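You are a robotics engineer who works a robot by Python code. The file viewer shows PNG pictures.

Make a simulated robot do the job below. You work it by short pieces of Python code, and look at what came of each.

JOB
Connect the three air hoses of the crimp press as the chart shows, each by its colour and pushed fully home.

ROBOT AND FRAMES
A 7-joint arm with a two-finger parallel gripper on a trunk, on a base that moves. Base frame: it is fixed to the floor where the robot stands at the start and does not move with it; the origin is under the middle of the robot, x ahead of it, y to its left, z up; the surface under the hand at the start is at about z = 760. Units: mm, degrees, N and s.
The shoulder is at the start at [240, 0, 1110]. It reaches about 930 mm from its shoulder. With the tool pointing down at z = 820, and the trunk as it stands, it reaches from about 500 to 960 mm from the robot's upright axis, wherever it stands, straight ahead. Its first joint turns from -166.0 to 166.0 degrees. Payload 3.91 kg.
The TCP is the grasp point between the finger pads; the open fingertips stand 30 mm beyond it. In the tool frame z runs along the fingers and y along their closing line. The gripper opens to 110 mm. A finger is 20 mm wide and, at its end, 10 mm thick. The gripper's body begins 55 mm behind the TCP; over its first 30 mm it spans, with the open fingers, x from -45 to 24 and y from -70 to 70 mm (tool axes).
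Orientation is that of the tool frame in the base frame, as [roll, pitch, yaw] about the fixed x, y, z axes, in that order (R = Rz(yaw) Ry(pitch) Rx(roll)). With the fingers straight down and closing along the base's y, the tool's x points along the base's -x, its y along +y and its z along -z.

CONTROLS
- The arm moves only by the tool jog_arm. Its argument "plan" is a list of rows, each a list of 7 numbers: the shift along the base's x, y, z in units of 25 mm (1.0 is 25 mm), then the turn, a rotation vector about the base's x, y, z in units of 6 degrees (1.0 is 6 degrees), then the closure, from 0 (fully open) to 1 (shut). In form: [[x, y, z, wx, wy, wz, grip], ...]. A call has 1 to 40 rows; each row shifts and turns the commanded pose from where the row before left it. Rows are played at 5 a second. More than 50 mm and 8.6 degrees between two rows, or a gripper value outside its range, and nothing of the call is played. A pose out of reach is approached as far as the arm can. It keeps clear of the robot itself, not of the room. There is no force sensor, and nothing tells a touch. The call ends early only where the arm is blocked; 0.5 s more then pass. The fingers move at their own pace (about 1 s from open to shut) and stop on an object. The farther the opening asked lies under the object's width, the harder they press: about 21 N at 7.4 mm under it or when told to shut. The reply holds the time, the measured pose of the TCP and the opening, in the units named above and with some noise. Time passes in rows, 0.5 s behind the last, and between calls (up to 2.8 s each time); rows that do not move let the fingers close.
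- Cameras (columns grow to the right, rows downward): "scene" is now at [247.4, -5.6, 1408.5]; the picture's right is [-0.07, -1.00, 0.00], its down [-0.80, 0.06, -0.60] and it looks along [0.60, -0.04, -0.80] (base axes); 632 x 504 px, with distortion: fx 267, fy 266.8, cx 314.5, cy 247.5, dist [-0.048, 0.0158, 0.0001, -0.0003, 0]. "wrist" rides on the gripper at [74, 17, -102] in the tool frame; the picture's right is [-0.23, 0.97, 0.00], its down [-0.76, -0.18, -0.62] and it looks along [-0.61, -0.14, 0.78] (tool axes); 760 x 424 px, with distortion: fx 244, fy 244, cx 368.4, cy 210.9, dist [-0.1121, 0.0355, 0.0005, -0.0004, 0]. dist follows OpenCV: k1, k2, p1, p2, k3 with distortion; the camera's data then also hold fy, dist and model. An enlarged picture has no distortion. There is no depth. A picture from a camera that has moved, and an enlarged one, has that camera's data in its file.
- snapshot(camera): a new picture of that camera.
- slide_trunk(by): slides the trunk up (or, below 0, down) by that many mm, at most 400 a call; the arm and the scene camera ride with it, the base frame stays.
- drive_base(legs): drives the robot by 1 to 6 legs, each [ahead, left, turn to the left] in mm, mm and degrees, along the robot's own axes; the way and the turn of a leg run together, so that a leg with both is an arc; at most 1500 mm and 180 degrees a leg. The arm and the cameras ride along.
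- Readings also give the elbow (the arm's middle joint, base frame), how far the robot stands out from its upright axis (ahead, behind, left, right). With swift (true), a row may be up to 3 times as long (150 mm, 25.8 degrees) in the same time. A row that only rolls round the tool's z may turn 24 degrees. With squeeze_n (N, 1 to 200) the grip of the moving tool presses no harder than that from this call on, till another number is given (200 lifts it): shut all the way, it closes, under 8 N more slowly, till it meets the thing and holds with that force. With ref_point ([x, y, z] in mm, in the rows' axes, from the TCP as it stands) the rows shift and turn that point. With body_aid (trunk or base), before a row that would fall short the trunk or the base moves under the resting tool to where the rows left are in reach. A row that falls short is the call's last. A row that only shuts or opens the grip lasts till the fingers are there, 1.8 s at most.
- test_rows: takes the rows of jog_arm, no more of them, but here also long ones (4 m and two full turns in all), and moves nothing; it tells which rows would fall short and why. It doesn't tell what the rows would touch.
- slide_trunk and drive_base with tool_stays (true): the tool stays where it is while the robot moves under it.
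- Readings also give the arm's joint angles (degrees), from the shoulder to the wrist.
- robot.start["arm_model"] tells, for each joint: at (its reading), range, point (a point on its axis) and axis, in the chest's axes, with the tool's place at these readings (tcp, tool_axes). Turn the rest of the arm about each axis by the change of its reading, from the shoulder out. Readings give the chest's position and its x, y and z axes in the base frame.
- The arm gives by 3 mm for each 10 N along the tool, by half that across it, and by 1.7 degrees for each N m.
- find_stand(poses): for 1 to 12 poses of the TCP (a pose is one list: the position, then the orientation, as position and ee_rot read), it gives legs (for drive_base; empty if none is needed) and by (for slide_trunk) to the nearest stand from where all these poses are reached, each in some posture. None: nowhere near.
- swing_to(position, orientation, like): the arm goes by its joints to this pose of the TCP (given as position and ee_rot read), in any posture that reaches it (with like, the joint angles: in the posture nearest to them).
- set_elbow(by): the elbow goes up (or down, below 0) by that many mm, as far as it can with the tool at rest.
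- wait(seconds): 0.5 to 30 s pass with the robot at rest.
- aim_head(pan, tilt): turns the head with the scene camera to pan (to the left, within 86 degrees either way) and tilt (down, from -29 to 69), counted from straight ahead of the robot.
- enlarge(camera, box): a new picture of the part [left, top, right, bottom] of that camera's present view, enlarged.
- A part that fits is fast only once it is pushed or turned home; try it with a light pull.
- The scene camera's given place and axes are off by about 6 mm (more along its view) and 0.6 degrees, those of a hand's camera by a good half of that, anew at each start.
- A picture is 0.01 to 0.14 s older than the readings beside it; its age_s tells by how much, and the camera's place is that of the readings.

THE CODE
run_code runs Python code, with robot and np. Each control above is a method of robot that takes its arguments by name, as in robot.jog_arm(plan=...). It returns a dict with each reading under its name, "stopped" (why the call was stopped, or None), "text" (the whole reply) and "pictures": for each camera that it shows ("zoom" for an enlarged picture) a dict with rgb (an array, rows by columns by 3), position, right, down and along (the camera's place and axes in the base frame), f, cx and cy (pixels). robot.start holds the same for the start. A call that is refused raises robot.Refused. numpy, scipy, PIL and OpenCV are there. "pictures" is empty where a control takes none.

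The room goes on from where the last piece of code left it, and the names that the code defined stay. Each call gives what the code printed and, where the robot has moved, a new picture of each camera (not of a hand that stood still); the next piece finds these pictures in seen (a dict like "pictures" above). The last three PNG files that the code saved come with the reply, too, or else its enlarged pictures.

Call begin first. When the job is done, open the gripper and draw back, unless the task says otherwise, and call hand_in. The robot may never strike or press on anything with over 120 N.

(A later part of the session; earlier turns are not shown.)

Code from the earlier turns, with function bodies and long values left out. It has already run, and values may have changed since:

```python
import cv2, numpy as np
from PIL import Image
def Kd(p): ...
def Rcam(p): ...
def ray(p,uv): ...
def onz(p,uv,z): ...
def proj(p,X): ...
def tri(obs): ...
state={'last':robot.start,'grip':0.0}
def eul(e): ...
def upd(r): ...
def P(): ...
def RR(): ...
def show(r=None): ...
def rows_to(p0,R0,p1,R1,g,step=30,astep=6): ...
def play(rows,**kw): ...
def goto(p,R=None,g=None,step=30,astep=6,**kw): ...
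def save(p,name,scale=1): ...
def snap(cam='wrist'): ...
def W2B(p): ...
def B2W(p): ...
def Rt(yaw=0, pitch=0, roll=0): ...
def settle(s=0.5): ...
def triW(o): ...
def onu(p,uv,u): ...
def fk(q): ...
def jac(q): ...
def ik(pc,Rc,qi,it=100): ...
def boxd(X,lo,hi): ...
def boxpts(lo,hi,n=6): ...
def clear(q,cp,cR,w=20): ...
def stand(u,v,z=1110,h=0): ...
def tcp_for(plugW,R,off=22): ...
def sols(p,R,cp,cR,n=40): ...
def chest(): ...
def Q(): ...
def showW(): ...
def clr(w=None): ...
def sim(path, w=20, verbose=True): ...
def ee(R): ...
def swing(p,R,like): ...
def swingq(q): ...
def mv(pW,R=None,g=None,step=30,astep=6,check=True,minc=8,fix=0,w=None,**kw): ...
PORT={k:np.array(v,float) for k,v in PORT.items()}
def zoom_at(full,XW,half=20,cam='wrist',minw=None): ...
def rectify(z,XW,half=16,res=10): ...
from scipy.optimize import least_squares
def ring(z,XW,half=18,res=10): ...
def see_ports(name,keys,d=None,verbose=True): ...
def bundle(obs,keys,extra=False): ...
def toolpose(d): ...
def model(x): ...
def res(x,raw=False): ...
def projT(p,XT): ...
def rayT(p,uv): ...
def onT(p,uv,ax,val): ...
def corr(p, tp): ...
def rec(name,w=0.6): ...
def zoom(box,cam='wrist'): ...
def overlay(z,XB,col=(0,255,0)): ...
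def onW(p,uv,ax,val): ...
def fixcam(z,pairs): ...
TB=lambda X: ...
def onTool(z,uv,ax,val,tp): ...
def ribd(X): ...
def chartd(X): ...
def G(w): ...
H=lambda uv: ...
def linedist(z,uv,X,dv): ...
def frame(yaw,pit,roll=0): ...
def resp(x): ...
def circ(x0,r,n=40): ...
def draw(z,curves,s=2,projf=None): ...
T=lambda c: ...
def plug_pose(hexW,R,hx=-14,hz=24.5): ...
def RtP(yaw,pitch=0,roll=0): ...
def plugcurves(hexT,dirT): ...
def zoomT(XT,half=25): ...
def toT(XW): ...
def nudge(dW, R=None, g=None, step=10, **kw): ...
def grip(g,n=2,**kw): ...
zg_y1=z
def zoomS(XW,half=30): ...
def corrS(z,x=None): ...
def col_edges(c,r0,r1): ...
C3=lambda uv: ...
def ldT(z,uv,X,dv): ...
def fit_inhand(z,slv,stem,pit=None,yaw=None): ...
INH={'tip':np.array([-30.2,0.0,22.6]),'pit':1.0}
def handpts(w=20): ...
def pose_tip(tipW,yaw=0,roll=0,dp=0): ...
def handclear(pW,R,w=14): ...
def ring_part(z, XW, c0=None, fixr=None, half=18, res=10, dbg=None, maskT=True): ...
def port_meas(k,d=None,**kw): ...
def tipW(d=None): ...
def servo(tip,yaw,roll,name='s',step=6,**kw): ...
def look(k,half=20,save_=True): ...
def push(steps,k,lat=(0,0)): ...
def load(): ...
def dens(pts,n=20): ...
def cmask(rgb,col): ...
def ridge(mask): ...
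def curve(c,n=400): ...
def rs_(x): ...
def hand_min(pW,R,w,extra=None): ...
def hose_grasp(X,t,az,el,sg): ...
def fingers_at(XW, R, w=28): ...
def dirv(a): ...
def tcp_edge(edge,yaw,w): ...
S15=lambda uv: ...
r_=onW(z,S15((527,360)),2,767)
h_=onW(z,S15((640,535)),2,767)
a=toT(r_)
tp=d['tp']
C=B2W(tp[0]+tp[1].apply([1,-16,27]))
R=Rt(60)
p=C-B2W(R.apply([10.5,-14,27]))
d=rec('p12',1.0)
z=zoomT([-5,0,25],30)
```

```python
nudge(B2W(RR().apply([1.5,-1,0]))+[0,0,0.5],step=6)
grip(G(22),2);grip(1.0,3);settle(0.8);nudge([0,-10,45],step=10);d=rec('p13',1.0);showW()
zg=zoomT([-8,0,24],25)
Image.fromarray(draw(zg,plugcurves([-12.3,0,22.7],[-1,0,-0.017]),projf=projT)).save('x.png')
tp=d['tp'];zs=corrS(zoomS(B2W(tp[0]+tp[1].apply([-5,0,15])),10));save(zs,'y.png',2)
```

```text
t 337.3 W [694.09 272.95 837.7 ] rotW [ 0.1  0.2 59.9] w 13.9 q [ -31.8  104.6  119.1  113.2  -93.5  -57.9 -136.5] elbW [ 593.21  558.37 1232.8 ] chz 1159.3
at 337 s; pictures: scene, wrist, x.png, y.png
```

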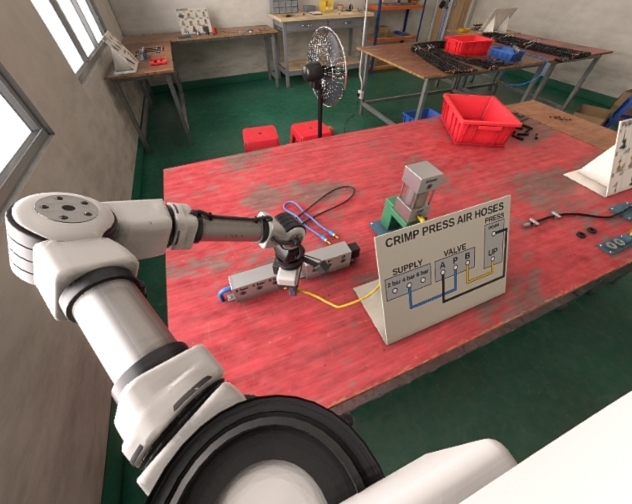

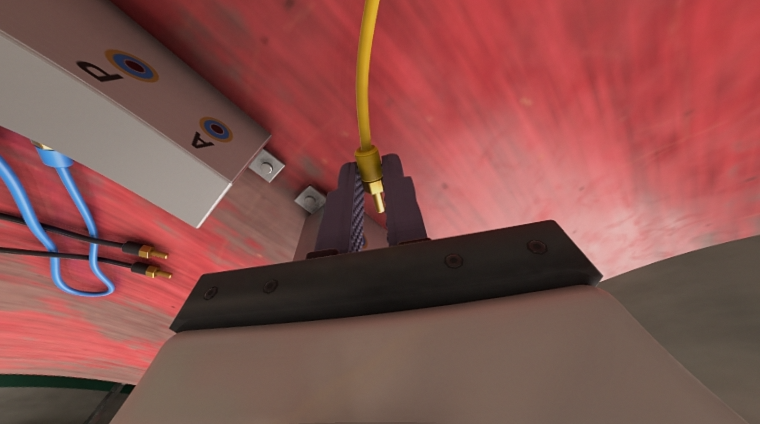

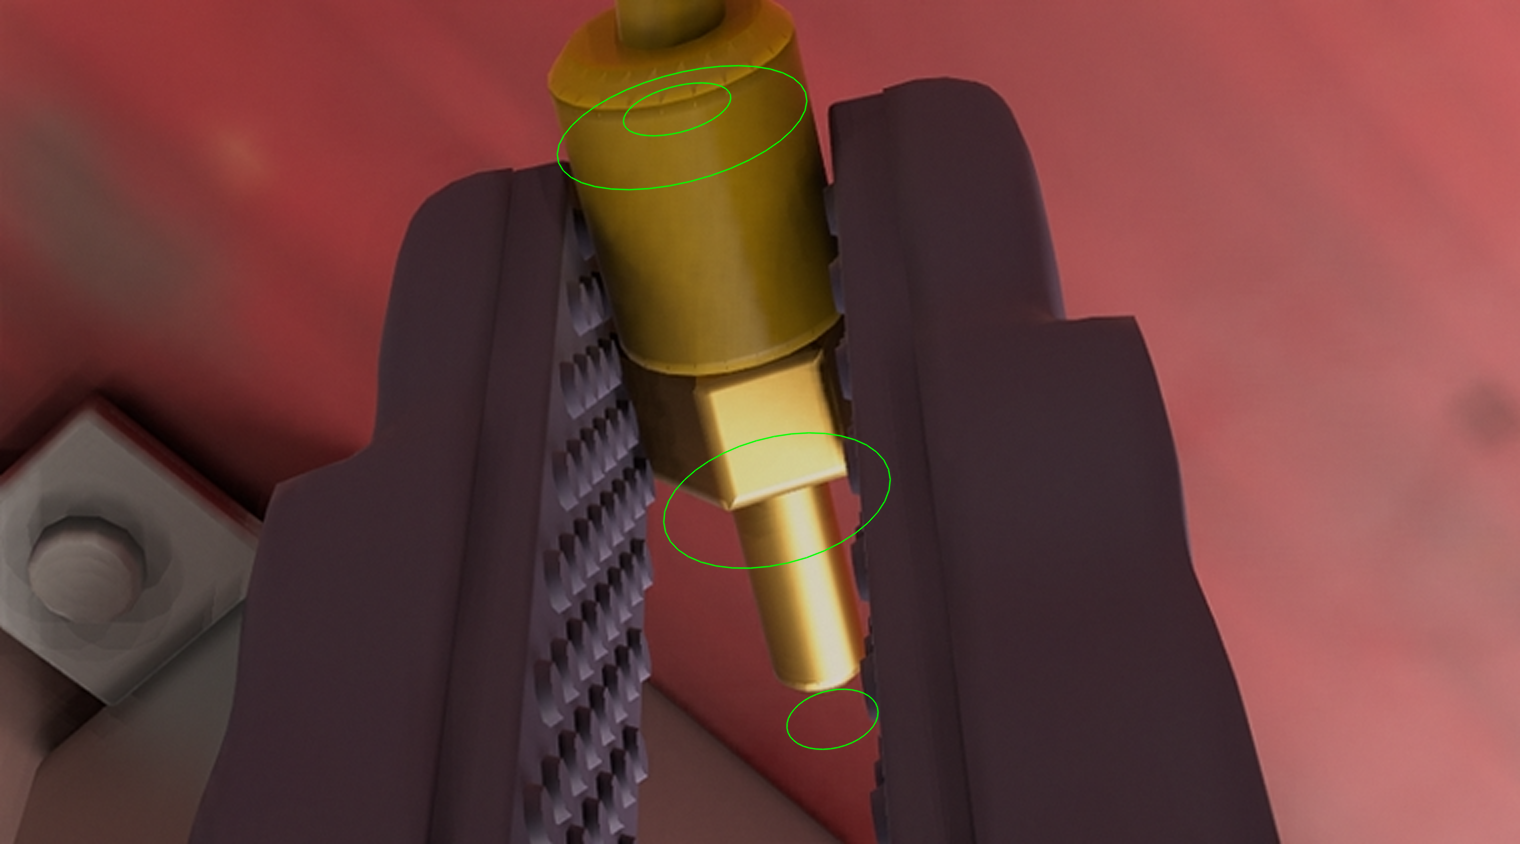

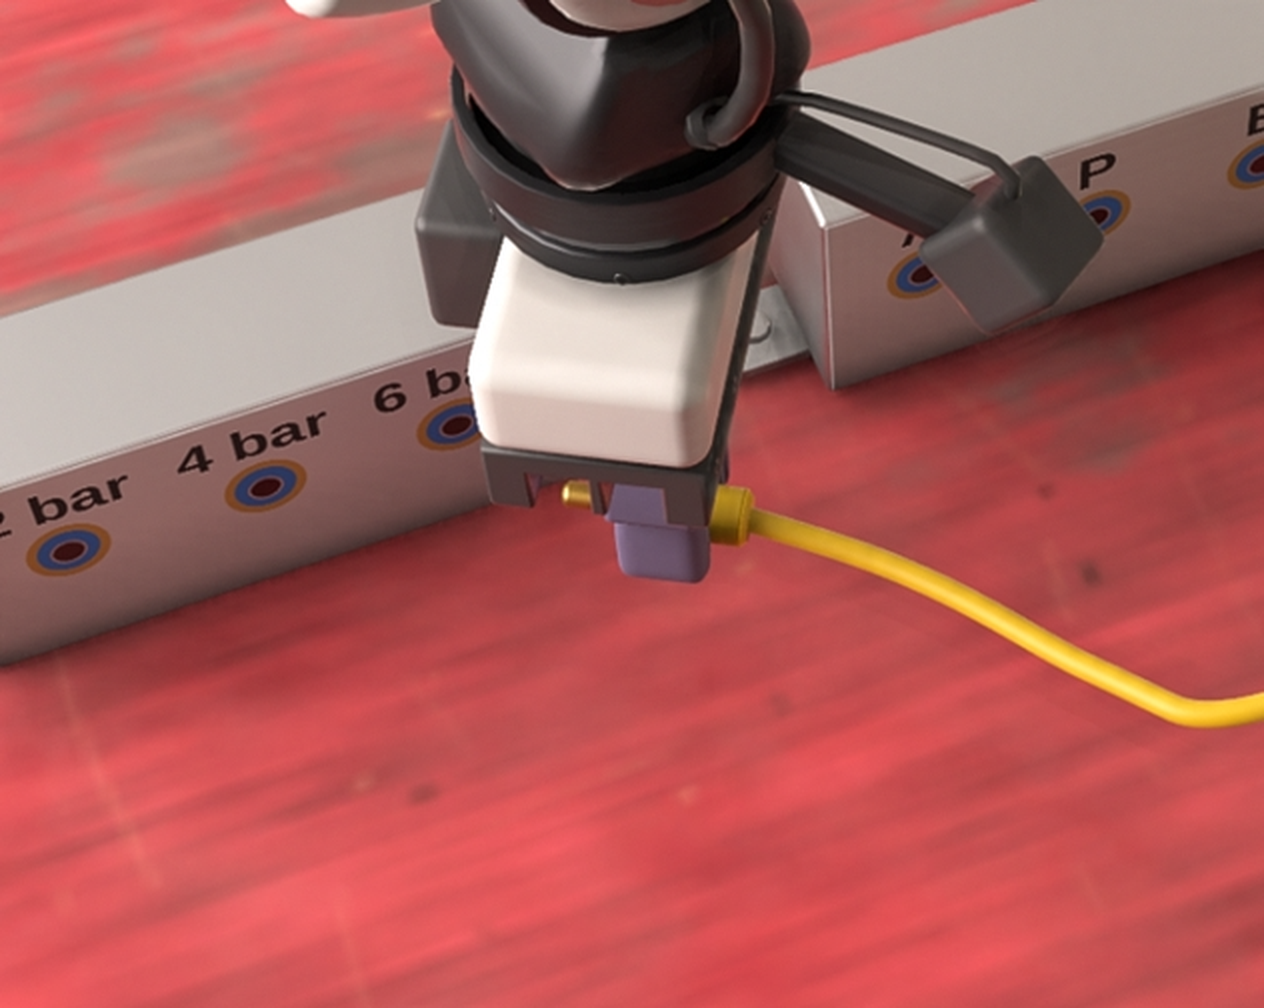

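```python
def side_pose(pW):
    cam=B2W(snap('scene')['position']);v=cam-np.array(pW);az=np.degrees(np.arctan2(-v[1],-v[0]));el=np.degrees(np.arctan2(v[2],np.hypot(v[0],v[1])))
    ref=np.array([133.6,455.6,-412.2]);ref/=np.linalg.norm(ref);v/=np.linalg.norm(v)
    f=least_squares(lambda a:Rt(a[0],0,a[1]).inv().apply(W2B(v))-ref,[az+75,0]);return f.x
def side_meas(name='x.png'):
    d=state['view'];tp=d['tp'];zs=zoomS(B2W(tp[0]+tp[1].apply([-5,0,15])),10);zc=corrS(zs)
    # rectify on the tool's y=0 plane
    xs=np.arange(-40,25,0.05);zz=np.arange(5,45,0.05);XX,ZZ=np.meshgrid(xs,zz)
    uv=proj(zc,tp[0]+tp[1].apply(np.stack([XX.ravel(),np.zeros(XX.size),ZZ.ravel()],1))).reshape(len(zz),len(xs),2).astype(np.float32)
    return cv2.remap(zs['rgb'],uv[...,0],uv[...,1],cv2.INTER_CUBIC),zs
a=side_pose([735,240,990]);print(a)
mv([715,255,920],Rt(a[0],0,a[1]/2),step=15);mv([735,240,990],Rt(a[0],0,a[1]),step=15);d=rec('h3');showW()
im2,zs2_=side_meas();Image.fromarray(im2).save('x.png');save(zs2_,'y.png',1.5)
```

```text
[56.18  4.34]
t 341.0 W [735.69 239.88 990.9 ] rotW [-0.2   4.3  55.92] w 13.9 q [ -30.8  108.3   99.6  102.9 -108.5  -80.7 -124.2] elbW [ 591.78  549.09 1262.9 ] chz 1158.3
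at 341 s; pictures: scene, wrist, x.png, y.png
```

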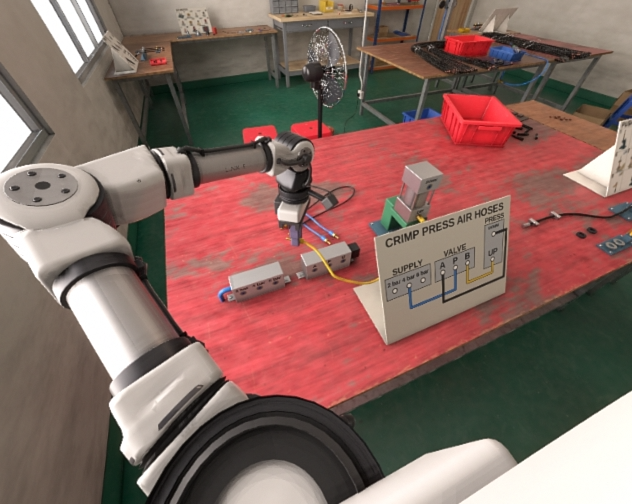

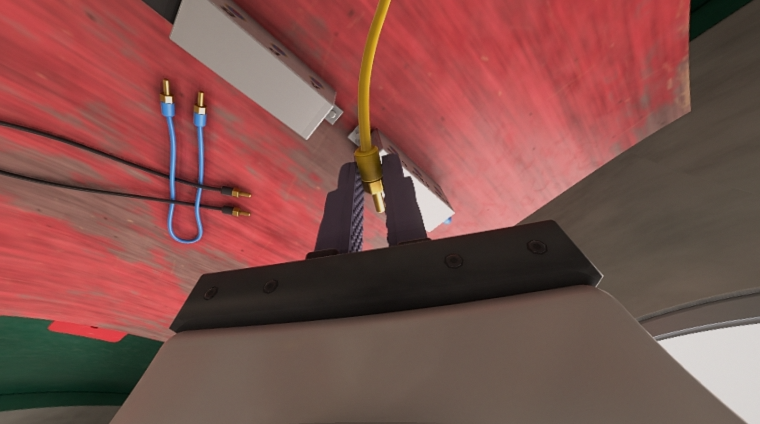

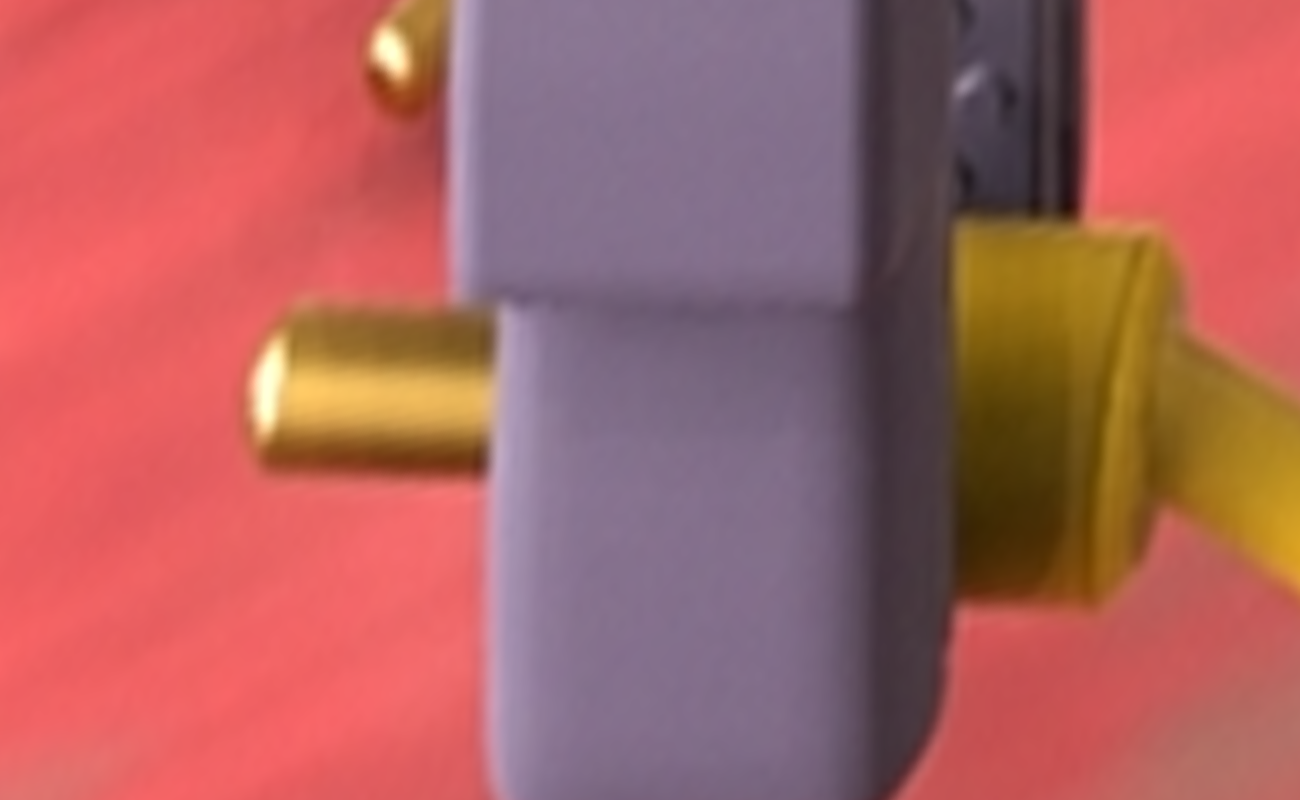

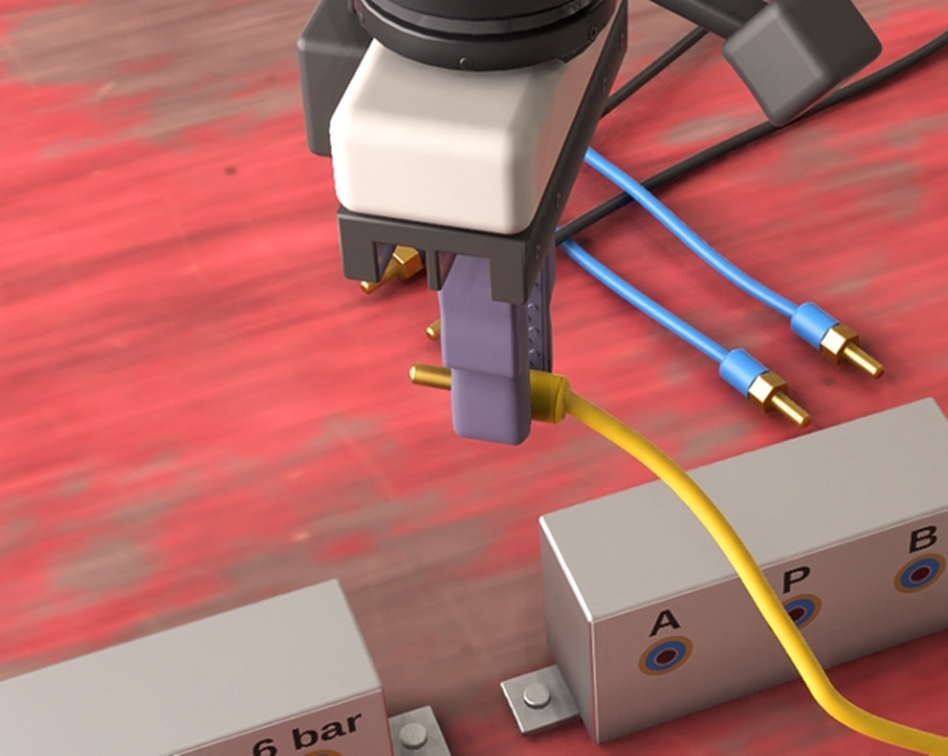

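```python
def tip_from_edge(z,uv2,zt):
    ref=onT(zg_y1,H((824,743)),2,22.6-2.0);cur=onT(z,H(uv2),2,zt-2.0)
    return np.array([-30.2+cur[0]-ref[0],0.0,zt]),cur[1]-ref[1]
t_,dy=tip_from_edge(zg,(820,692),24.1);print(t_,dy)
INH['tip']=t_;INH['pit']=2.2
path=[([700,200,900],Rt(30)),pose_tip([728,130,830],5,0),pose_tip([738,93.5,799.6],0,0)]
print(handclear(*path[-1]))
sim([(W2B(p),R) for p,R in path],14)
```

```text
[-27.21   0.    24.1 ] 0.3917676170618769
{'body': ('valve', 46), 'cam': ('chart', 26), 'fing': ('valve', 24), 'plug': ('valve', 8)}
sim ok True {'upper': ('supply', 279), 'fore': ('chart', 38), 'wrist': ('chart', 38), 'body': ('valve', 46), 'cam': ('chart', 17), 'fing': ('valve', 24), 'plug': ('valve', 8)} q [ -8.66  90.58 109.62  90.51 -92.75 -70.7  -81.04]
at 341 s; pictures: none, as the robot has not moved
```

```python
for p,R in path: mv(p,R,step=12,astep=4)
d=rec('b0');showW();print(clr());f,z=look('B')
see_ports('b0',['P','A'])
```

```text
t 347.0 W [711.42  93.66 825.3 ] rotW [2.2  0.3  0.19] w 13.9 q [ -8.7  89.1 109.3  90.  -91.3 -71.3 -81.2] elbW [ 637.88  423.15 1150.3 ] chz 1168.0 
{'upper': ('supply', 279), 'fore': ('chart', 39), 'wrist': ('chart', 44), 'body': ('valve', 47), 'cam': ('chart', 26), 'fing': ('valve', 23), 'plug': ('valve', 7)}
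ring-tip [ 7.38 -0.87 -0.13] n 70 | by size [ 7.19 -0.82  0.11] tip [738.6   93.95 800.18]
   P [746.12, 140.57, 800.09] 7.5 0.023
   A [746.27, 188.22, 800.1] 7.46 0.05
at 347 s; pictures: scene, wrist, y.png, x.png
```

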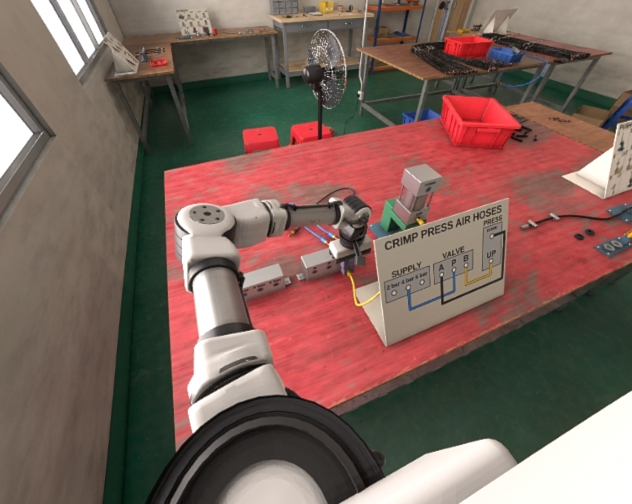

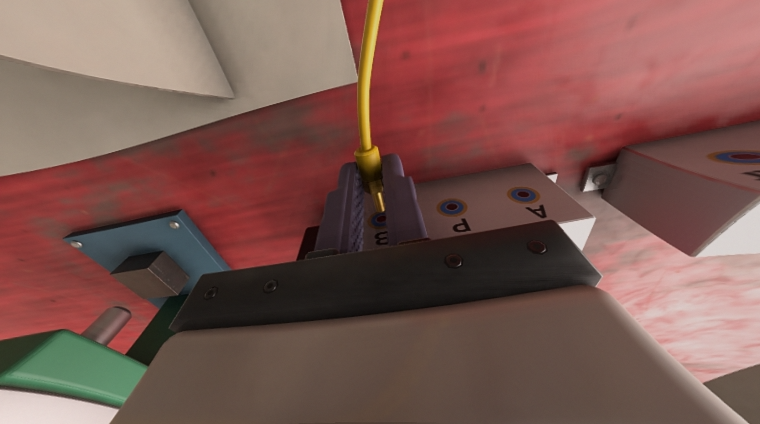

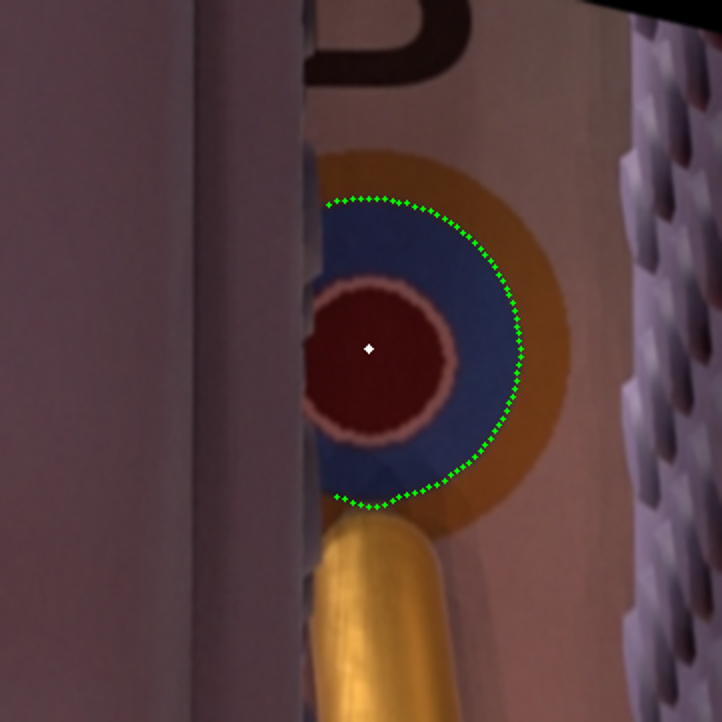

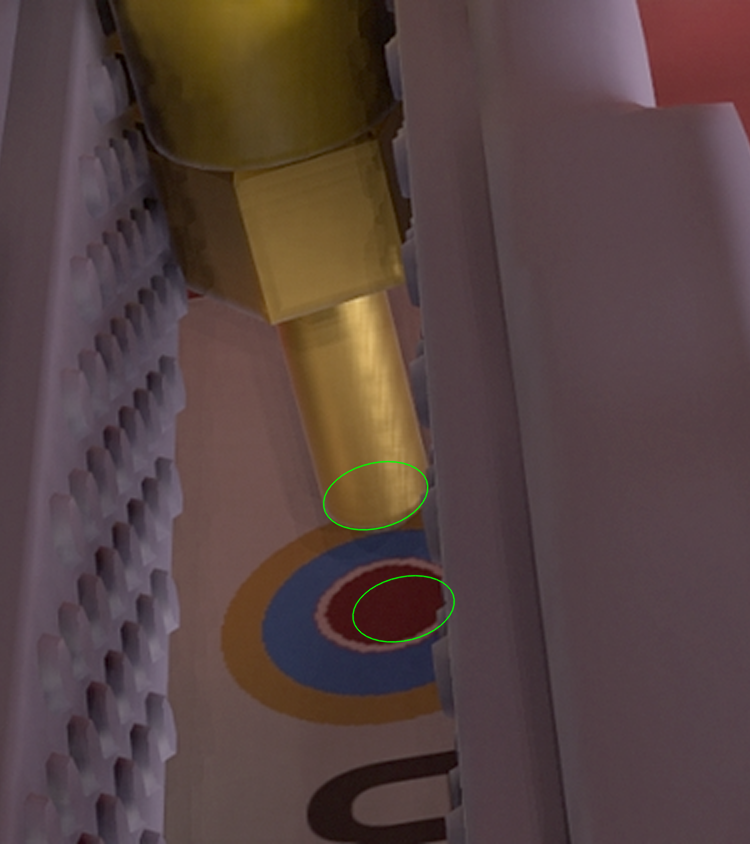

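```python
def aim(k,others,SP=47.9):
    d=state['view'];f,z=look(k);cam=B2W(d['full']['position']);t=tipW();sc=[]
    pts={}
    for o in others:
        g=ring_part(zoom_at(d['full'],PORT[o]),PORT[o]*[0,1,1]+[PORT[k][0],0,0])
        if g is not None and g[3]>60: pts[o]=g
    for o,g in pts.items():
        n=round(abs(PORT[o][1]-PORT[k][1])/48) if abs(PORT[o][2]-PORT[k][2])<20 else None
        if f is not None: sc.append((n*SP if n else 110)/np.linalg.norm(g[0]-f[0]))
        print('   ',o,g[0],'r',round(g[1],3),'n',g[3],'size scale',round(7.55/g[1],4))
    if not sc: return None
    s=np.mean(sc);e=cam+(f[0]-cam)*s-t;print('scales',np.round(sc,4).tolist(),'=> ring-tip',e);return e
nudge([6.5,-0.9,-1.0],step=3);rec('s');showW();e=aim('B',['P','A'])
```

```text
t 348.5 W [718.24  92.39 825.7 ] rotW [2.2  0.3  0.29] w 13.9 q [ -8.3  88.8 109.1  88.6 -91.4 -71.5 -80.2] elbW [ 635.99  421.18 1146.8 ] chz 1168.0 
ring-tip [ 1.53  0.07 -0.09] n 46 | by size [0.78 0.23 0.89] tip [744.44  92.62 800.29]
    P [745.97 140.32 800.42] r 7.526 n 120 size scale 1.0032
    A [745.97 187.88 800.73] r 7.465 n 120 size scale 1.0113
scales [1.0056, 1.0063] => ring-tip [ 2.11 -0.02 -0.87]
at 349 s; pictures: scene, wrist, y.png, x.png
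```

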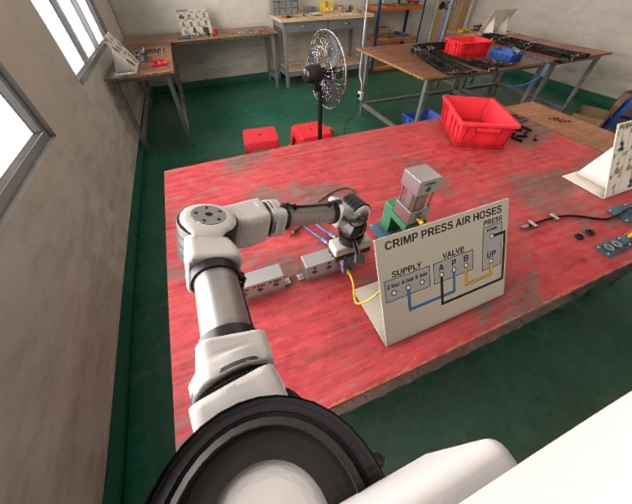

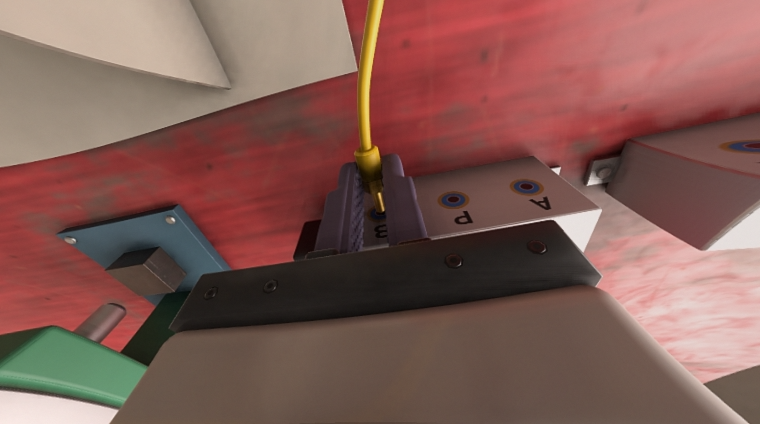

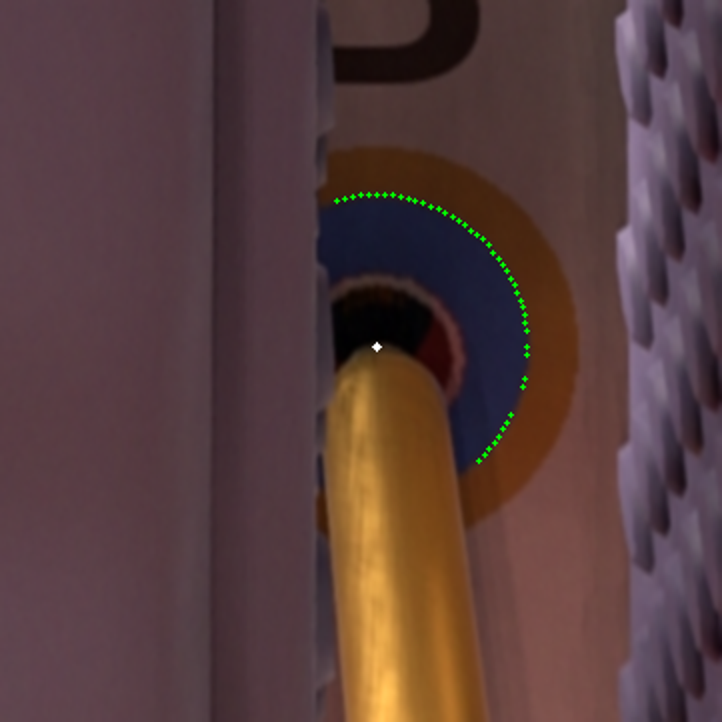

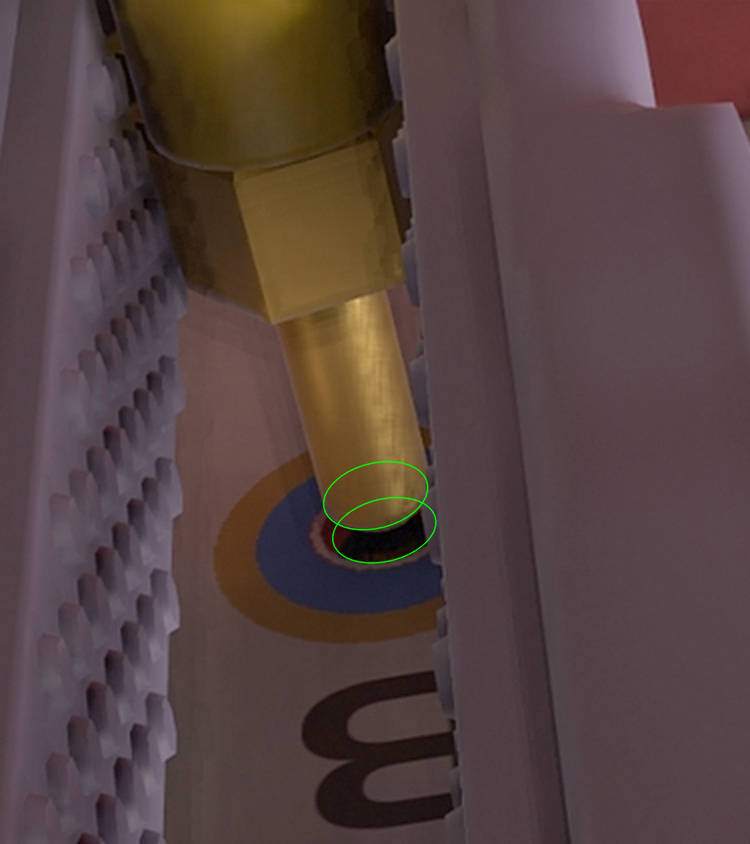

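```python
nudge([0.8,0,-0.9]);rec('s');e=aim('B',['P','A']);a=np.array(Image.open('x.png'))[:,100:600]
nudge([0,e[1],np.clip(e[2],-0.6,0.6)*0.7]);nudge([5,0,0],step=1.5);rec('s');showW();print(load());e=aim('B',['P','A']);b=np.array(Image.open('x.png'))[:,100:600]
Image.fromarray(np.hstack([a,b])).save('x.png')
```

```text
ring-tip [ 1.12 -0.86  1.03] n 41 | by size [ 0.39 -0.71  1.96] tip [744.85  93.65 798.46]
    P [745.97 140.44 799.71] r 7.531 n 120 size scale 1.0026
    A [745.97 188.03 800.  ] r 7.473 n 120 size scale 1.0103
scales [1.0052, 1.0058] => ring-tip [ 1.65 -0.95  0.31]
t 352.2 W [723.65  92.86 824.5 ] rotW [ 2.2 -0.   0.2] w 13.9 q [ -8.3  88.5 108.9  87.6 -91.4 -71.6 -79.2] elbW [ 635.15  421.86 1149.  ] chz 1168.1 
('tilt', array([-1.9, -0.6]), 'fk-pos', array([0.4 , 0.28, 0.78]))
ring-tip [-3.78  0.02  0.18] n 16 | by size [-2.22 -0.25 -1.9 ] tip [749.75  93.06 799.65]
    P [745.97 140.69 799.95] r 7.536 n 120 size scale 1.0019
    A [745.97 188.33 800.03] r 7.481 n 120 size scale 1.0092
scales [1.006, 1.0057] => ring-tip [-3.24 -0.07 -0.58]
at 352 s; pictures: scene, wrist, y.png, x.png
```

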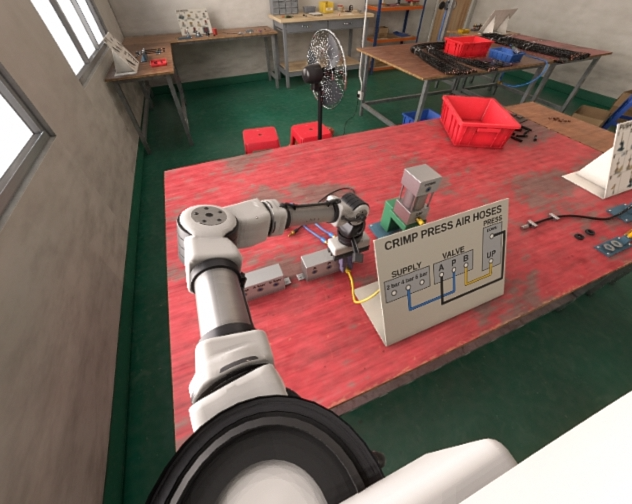

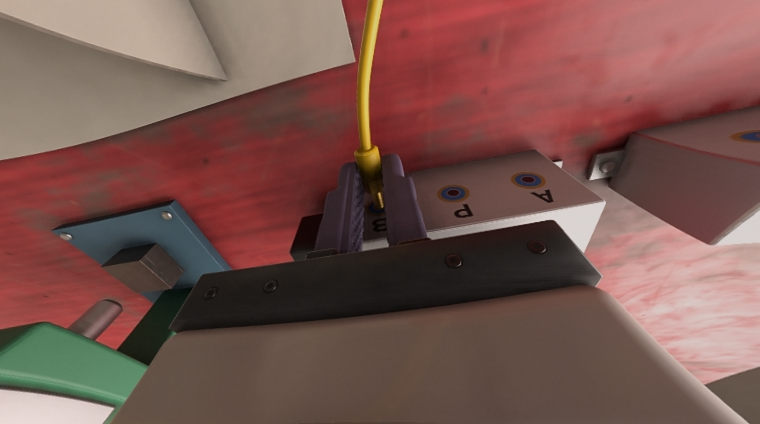

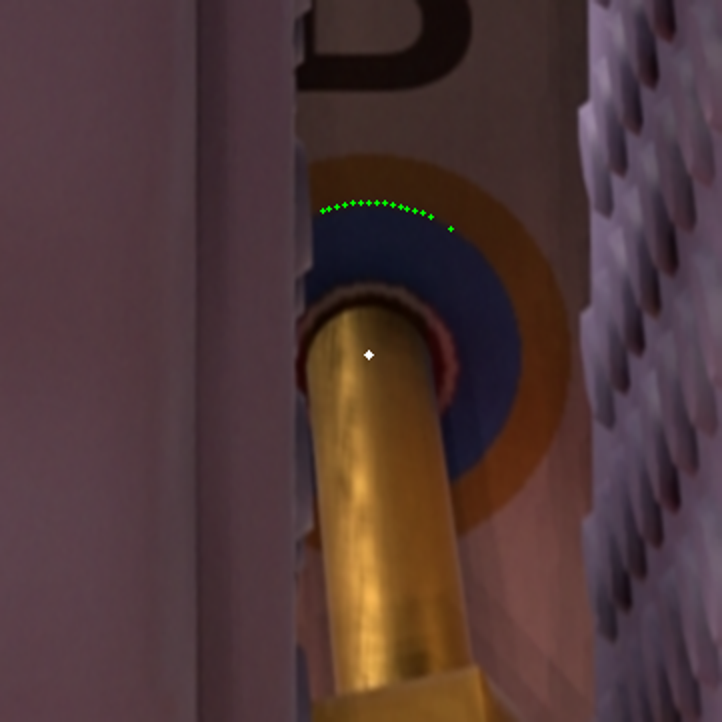

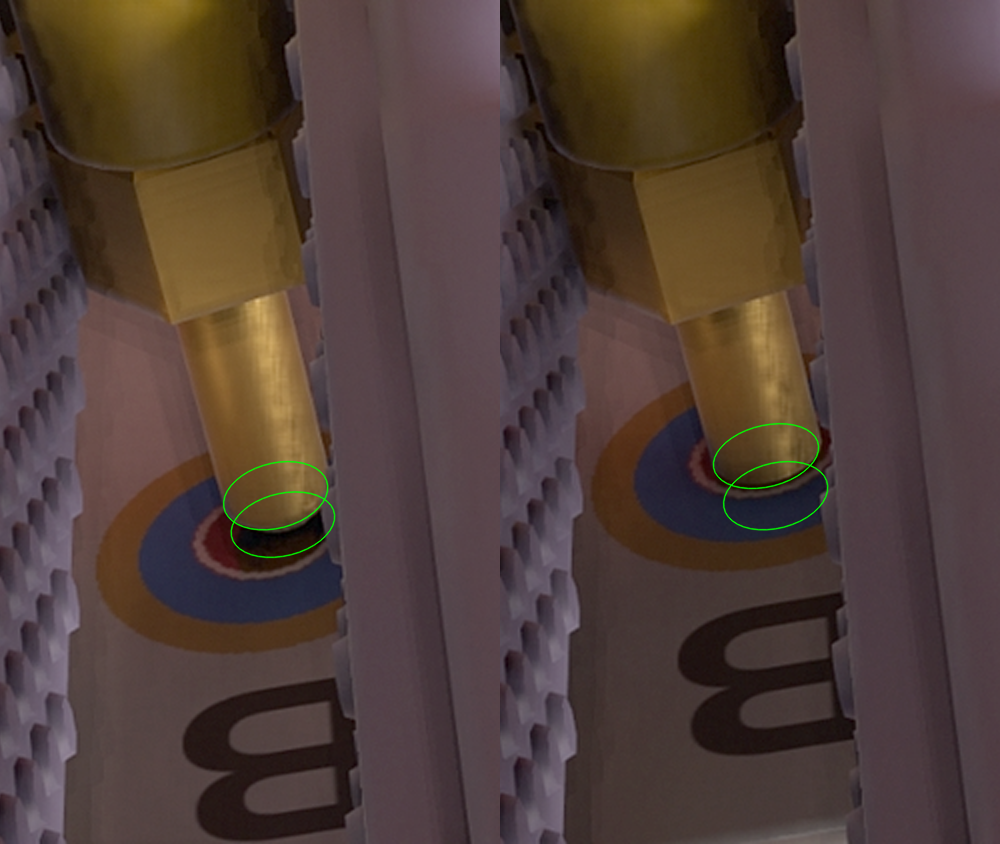

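```python
def depth(k,others):
    # port k from its neighbours (fully seen), relative to the tip
    d=state['view'];cam=B2W(d['full']['position']);G_={}
    for o in others:
        g=ring_part(zoom_at(d['full'],PORT[o]),PORT[o]*[0,1,1]+[PORT[k][0],0,0])
        if g is not None and g[3]>70: G_[o]=g
    ks=list(G_)
    if len(ks)>=2: s=47.9*round(abs(PORT[ks[0]][1]-PORT[ks[1]][1])/48)/np.linalg.norm(G_[ks[0]][0]-G_[ks[1]][0])
    elif ks: s=7.55/G_[ks[0]][1]
    else: return None
    X=np.mean([cam+(G_[o][0]-cam)*s+(PORT[k]-PORT[o])*[0,1,1] for o in ks],0);return X-tipW()
nudge([9,0,-0.2],step=1.5);rec('s');showW();print(load(),depth('B',['P','A']));look('B');a=np.array(Image.open('x.png'))[:,100:600]
nudge([-1.5,0,0]);grip(G(21),3);rec('s');showW();print(load(),depth('B',['P','A']));look('B');b=np.array(Image.open('x.png'))[:,100:600]
Image.fromarray(np.hstack([a,b])).save('x.png')
```

```text
t 354.4 W [730.2   92.44 825.7 ] rotW [ 2.5  0.1 -0. ] w 13.9 q [ -8.   88.1 108.5  85.7 -91.9 -72.1 -77.4] elbW [ 636.74  420.48 1142.  ] chz 1168.1 
('tilt', array([-4.1, -0.3]), 'fk-pos', array([ 1.7 ,  0.79, -0.26])) [-10.2    0.14  -0.61]
ring-tip [-11.12   0.1    0.38] n 19 | by size [-9.73 -0.16 -1.66] tip [757.09  93.18 799.85]
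t 356.6 W [732.89  92.89 823.9 ] rotW [ 2.4 -0.  -0. ] w 20.8 q [ -8.   88.  108.5  85.6 -91.8 -72.  -77.3] elbW [ 636.04  420.04 1144.  ] chz 1168.0 
('tilt', array([0., 0.]), 'fk-pos', array([-0.2 ,  0.21,  0.49])) [-11.7   -0.5    0.52]
ring-tip [-12.63  -0.41   1.63] n 26 | by size [-9.94 -0.91 -2.35] tip [758.6   93.14 798.26]
at 357 s; pictures: scene, wrist, y.png, x.png
```

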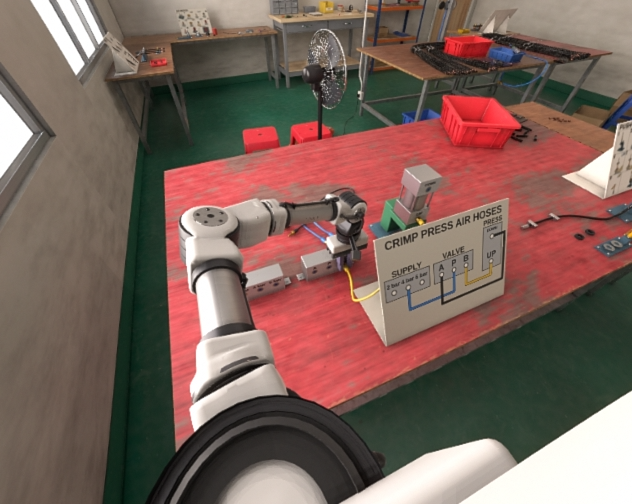

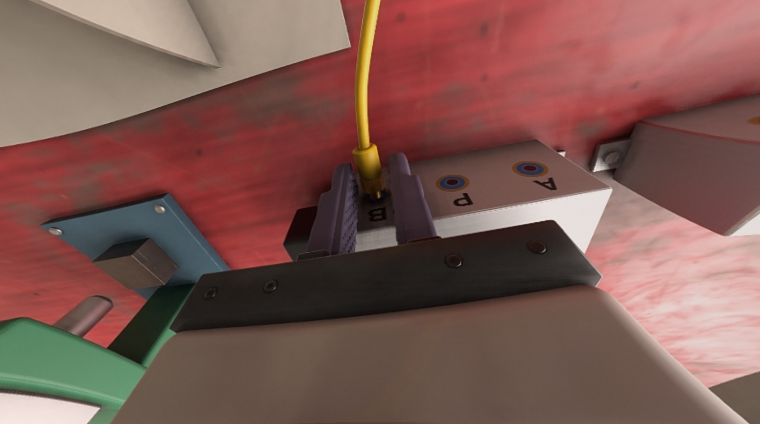

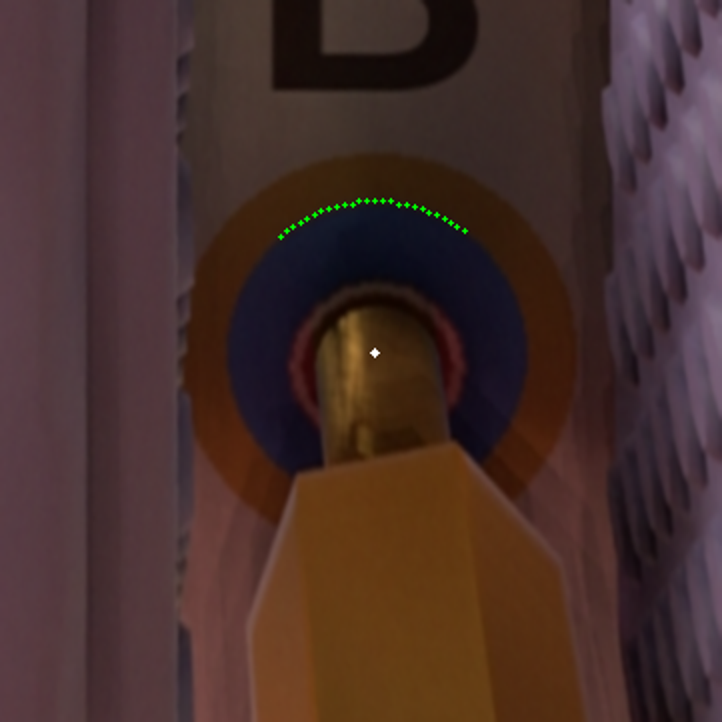

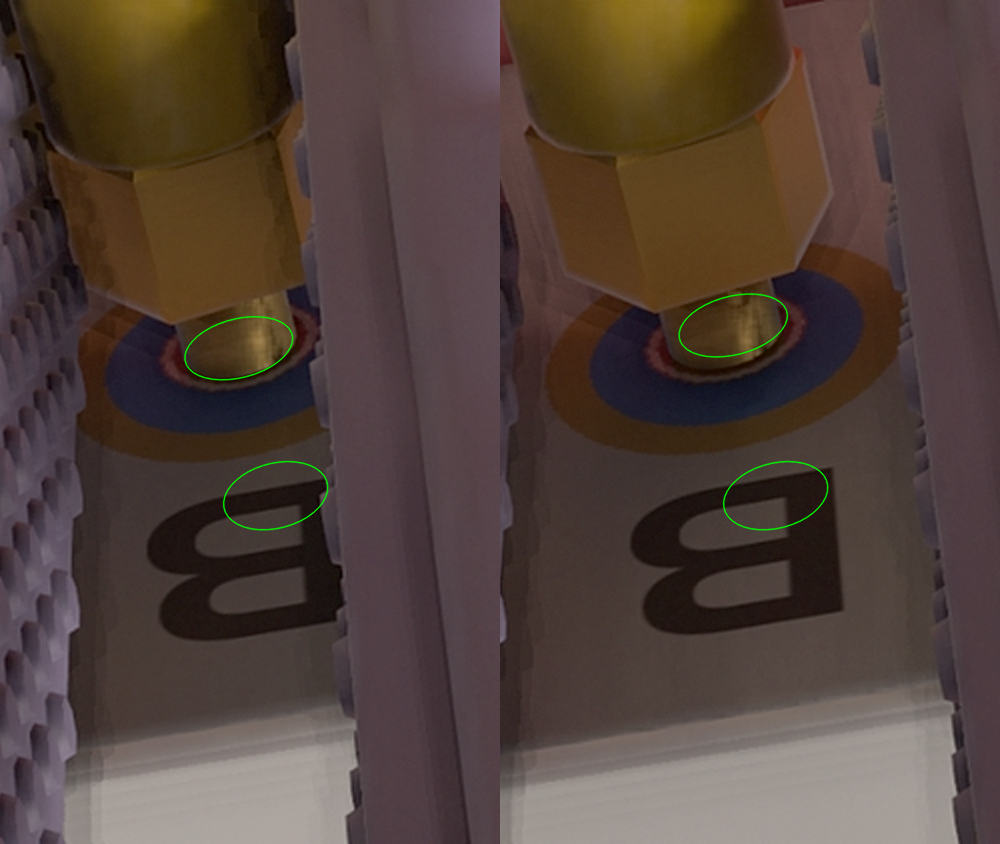

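```python
nudge([-7,-0.5,-1.0],R=Rt(0,0,0),step=3);rec('s')
INH['tip']=np.array([-32.0,0,22.5]);INH['pit']=0
e=depth('B',['P','A']);print(e);
grip(1.0,3);rec('s');showW();e0=depth('B',['P','A']);print(load(),e0)
# plug really is 10.2 deep: recalibrate the tip in the hand
INH['tip']=INH['tip']+np.array([-(10.2+e0[0]),0,-e0[2]]);print(INH)
look('B');ims=[np.array(Image.open('x.png'))[:,100:600]]
for s_ in (7,4):
    nudge([s_,0,0],step=1.5);rec('s');print(load(),depth('B',['P','A']));look('B');ims.append(np.array(Image.open('x.png'))[:,100:600])
Image.fromarray(np.hstack(ims)).save('x.png')
```

```text
[-10.27  -0.16  -1.64]
t 360.1 W [725.15  93.45 824.2 ] rotW [ 0.4  0.1 -0.1] w 13.8 q [ -8.4  88.6 109.2  88.6 -89.3 -70.9 -80.6] elbW [ 635.98  420.55 1149.9 ] chz 1168.0 
('tilt', array([0., 0.]), 'fk-pos', array([ 0.09, -0.67, -0.59])) [-10.16  -0.23  -1.61]
{'tip': array([-32.04,   0.  ,  24.11]), 'pit': 0}
ring-tip [-11.    -0.29   0.67] n 22 | by size [-11.05  -0.29   0.73] tip [756.97  92.78 799.29]
('tilt', array([-7.9,  1.7]), 'fk-pos', array([-0.85,  0.41,  0.19])) [-12.     0.14   0.46]
ring-tip [-13.09   0.14   1.65] n 25 | by size [-11.34  -0.18  -0.67] tip [759.06  92.9  798.01]
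('tilt', array([-10.1,   2. ]), 'fk-pos', array([-0.57, -0.55, -0.48])) [-13.46   0.23   0.77]
ring-tip [-14.92   0.41   2.52] n 31 | by size [-13.61   0.15   0.75] tip [760.89  92.92 798.54]
at 364 s; pictures: scene, wrist, y.png, x.png
```

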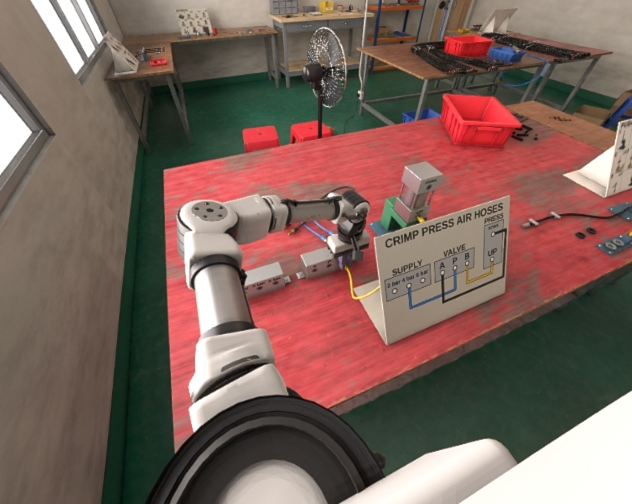

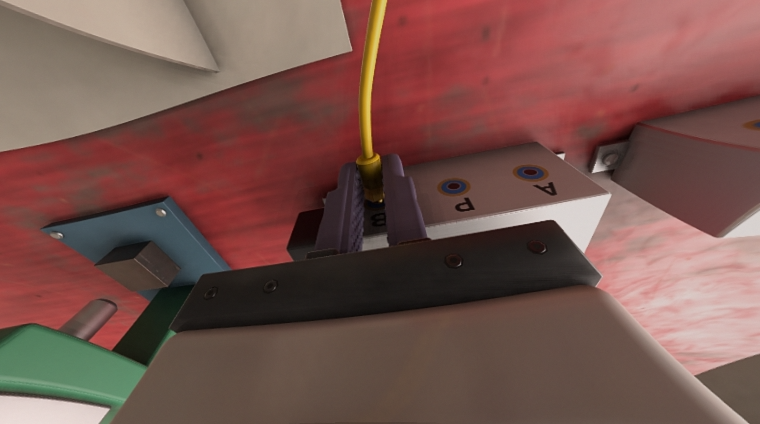

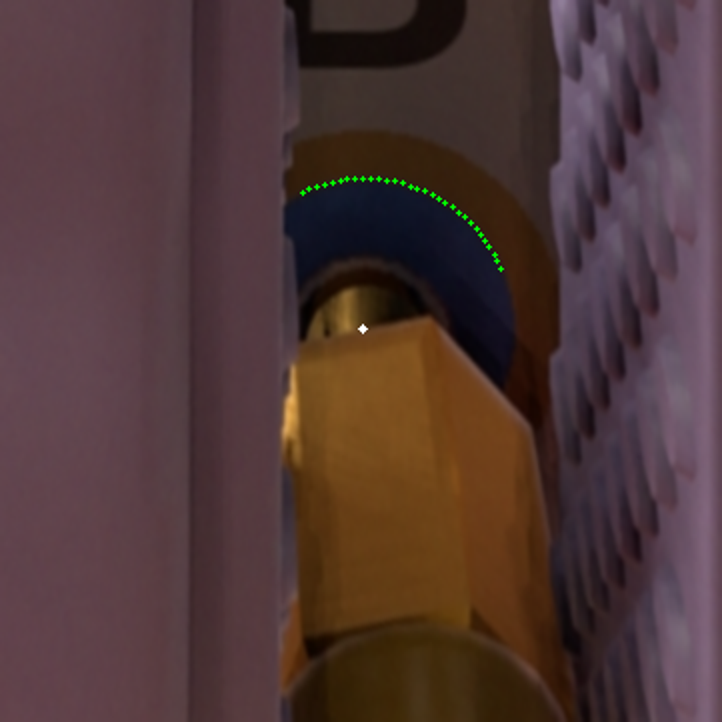

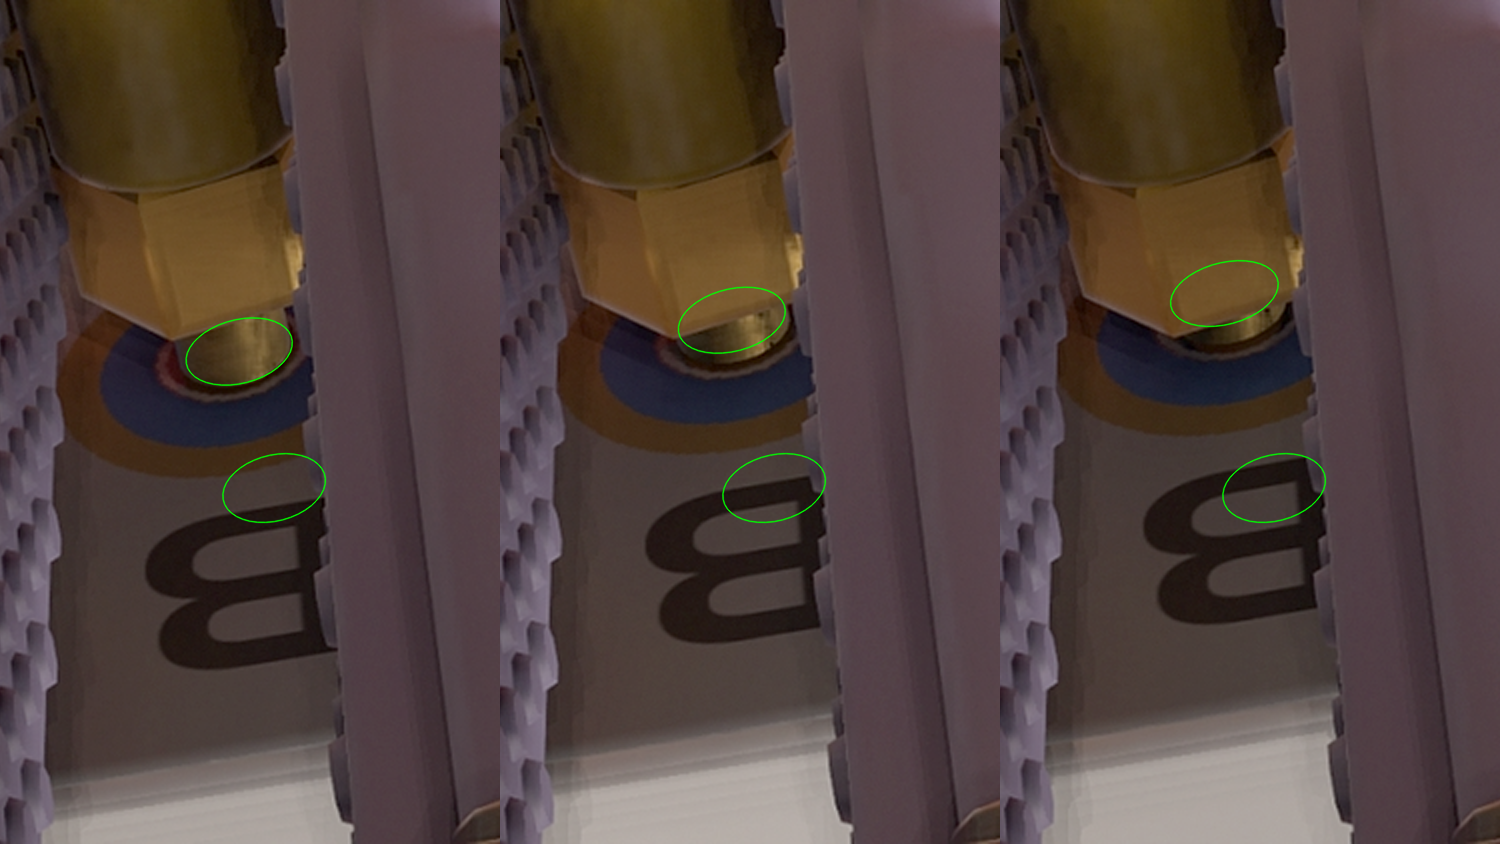

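```python
def push2(steps,k,others,lat=(0,0)):
    ims=[]
    for i,s_ in enumerate(steps):
        nudge([s_,lat[0] if i==0 else 0,lat[1] if i==0 else 0],step=1.5);rec('s');print(s_,load()[:2],'depth',depth(k,others),'w',state['last']['width'])
        z=zoomT(INH['tip']+[12,0,0],20);ims.append((255*(z['rgb'][:,240:520]/255.)**0.7).astype(np.uint8))
    Image.fromarray(cv2.resize(np.hstack(ims),None,fx=1.5,fy=1.5,interpolation=cv2.INTER_CUBIC)).save('x.png')
push2([2,2,1.5],'B',['P','A'],(0.2,1.0))
```

```text
2 ('tilt', array([-7.9,  1.7])) depth [-17.11   0.23   0.66] w 13.4
2 ('tilt', array([-10.1,   2. ])) depth [-17.27   0.25   0.58] w 13.4
1.5 ('tilt', array([-8.8,  1.4])) depth [-17.94   0.2    0.5 ] w 14.0
at 367 s; pictures: scene, wrist, x.png
```

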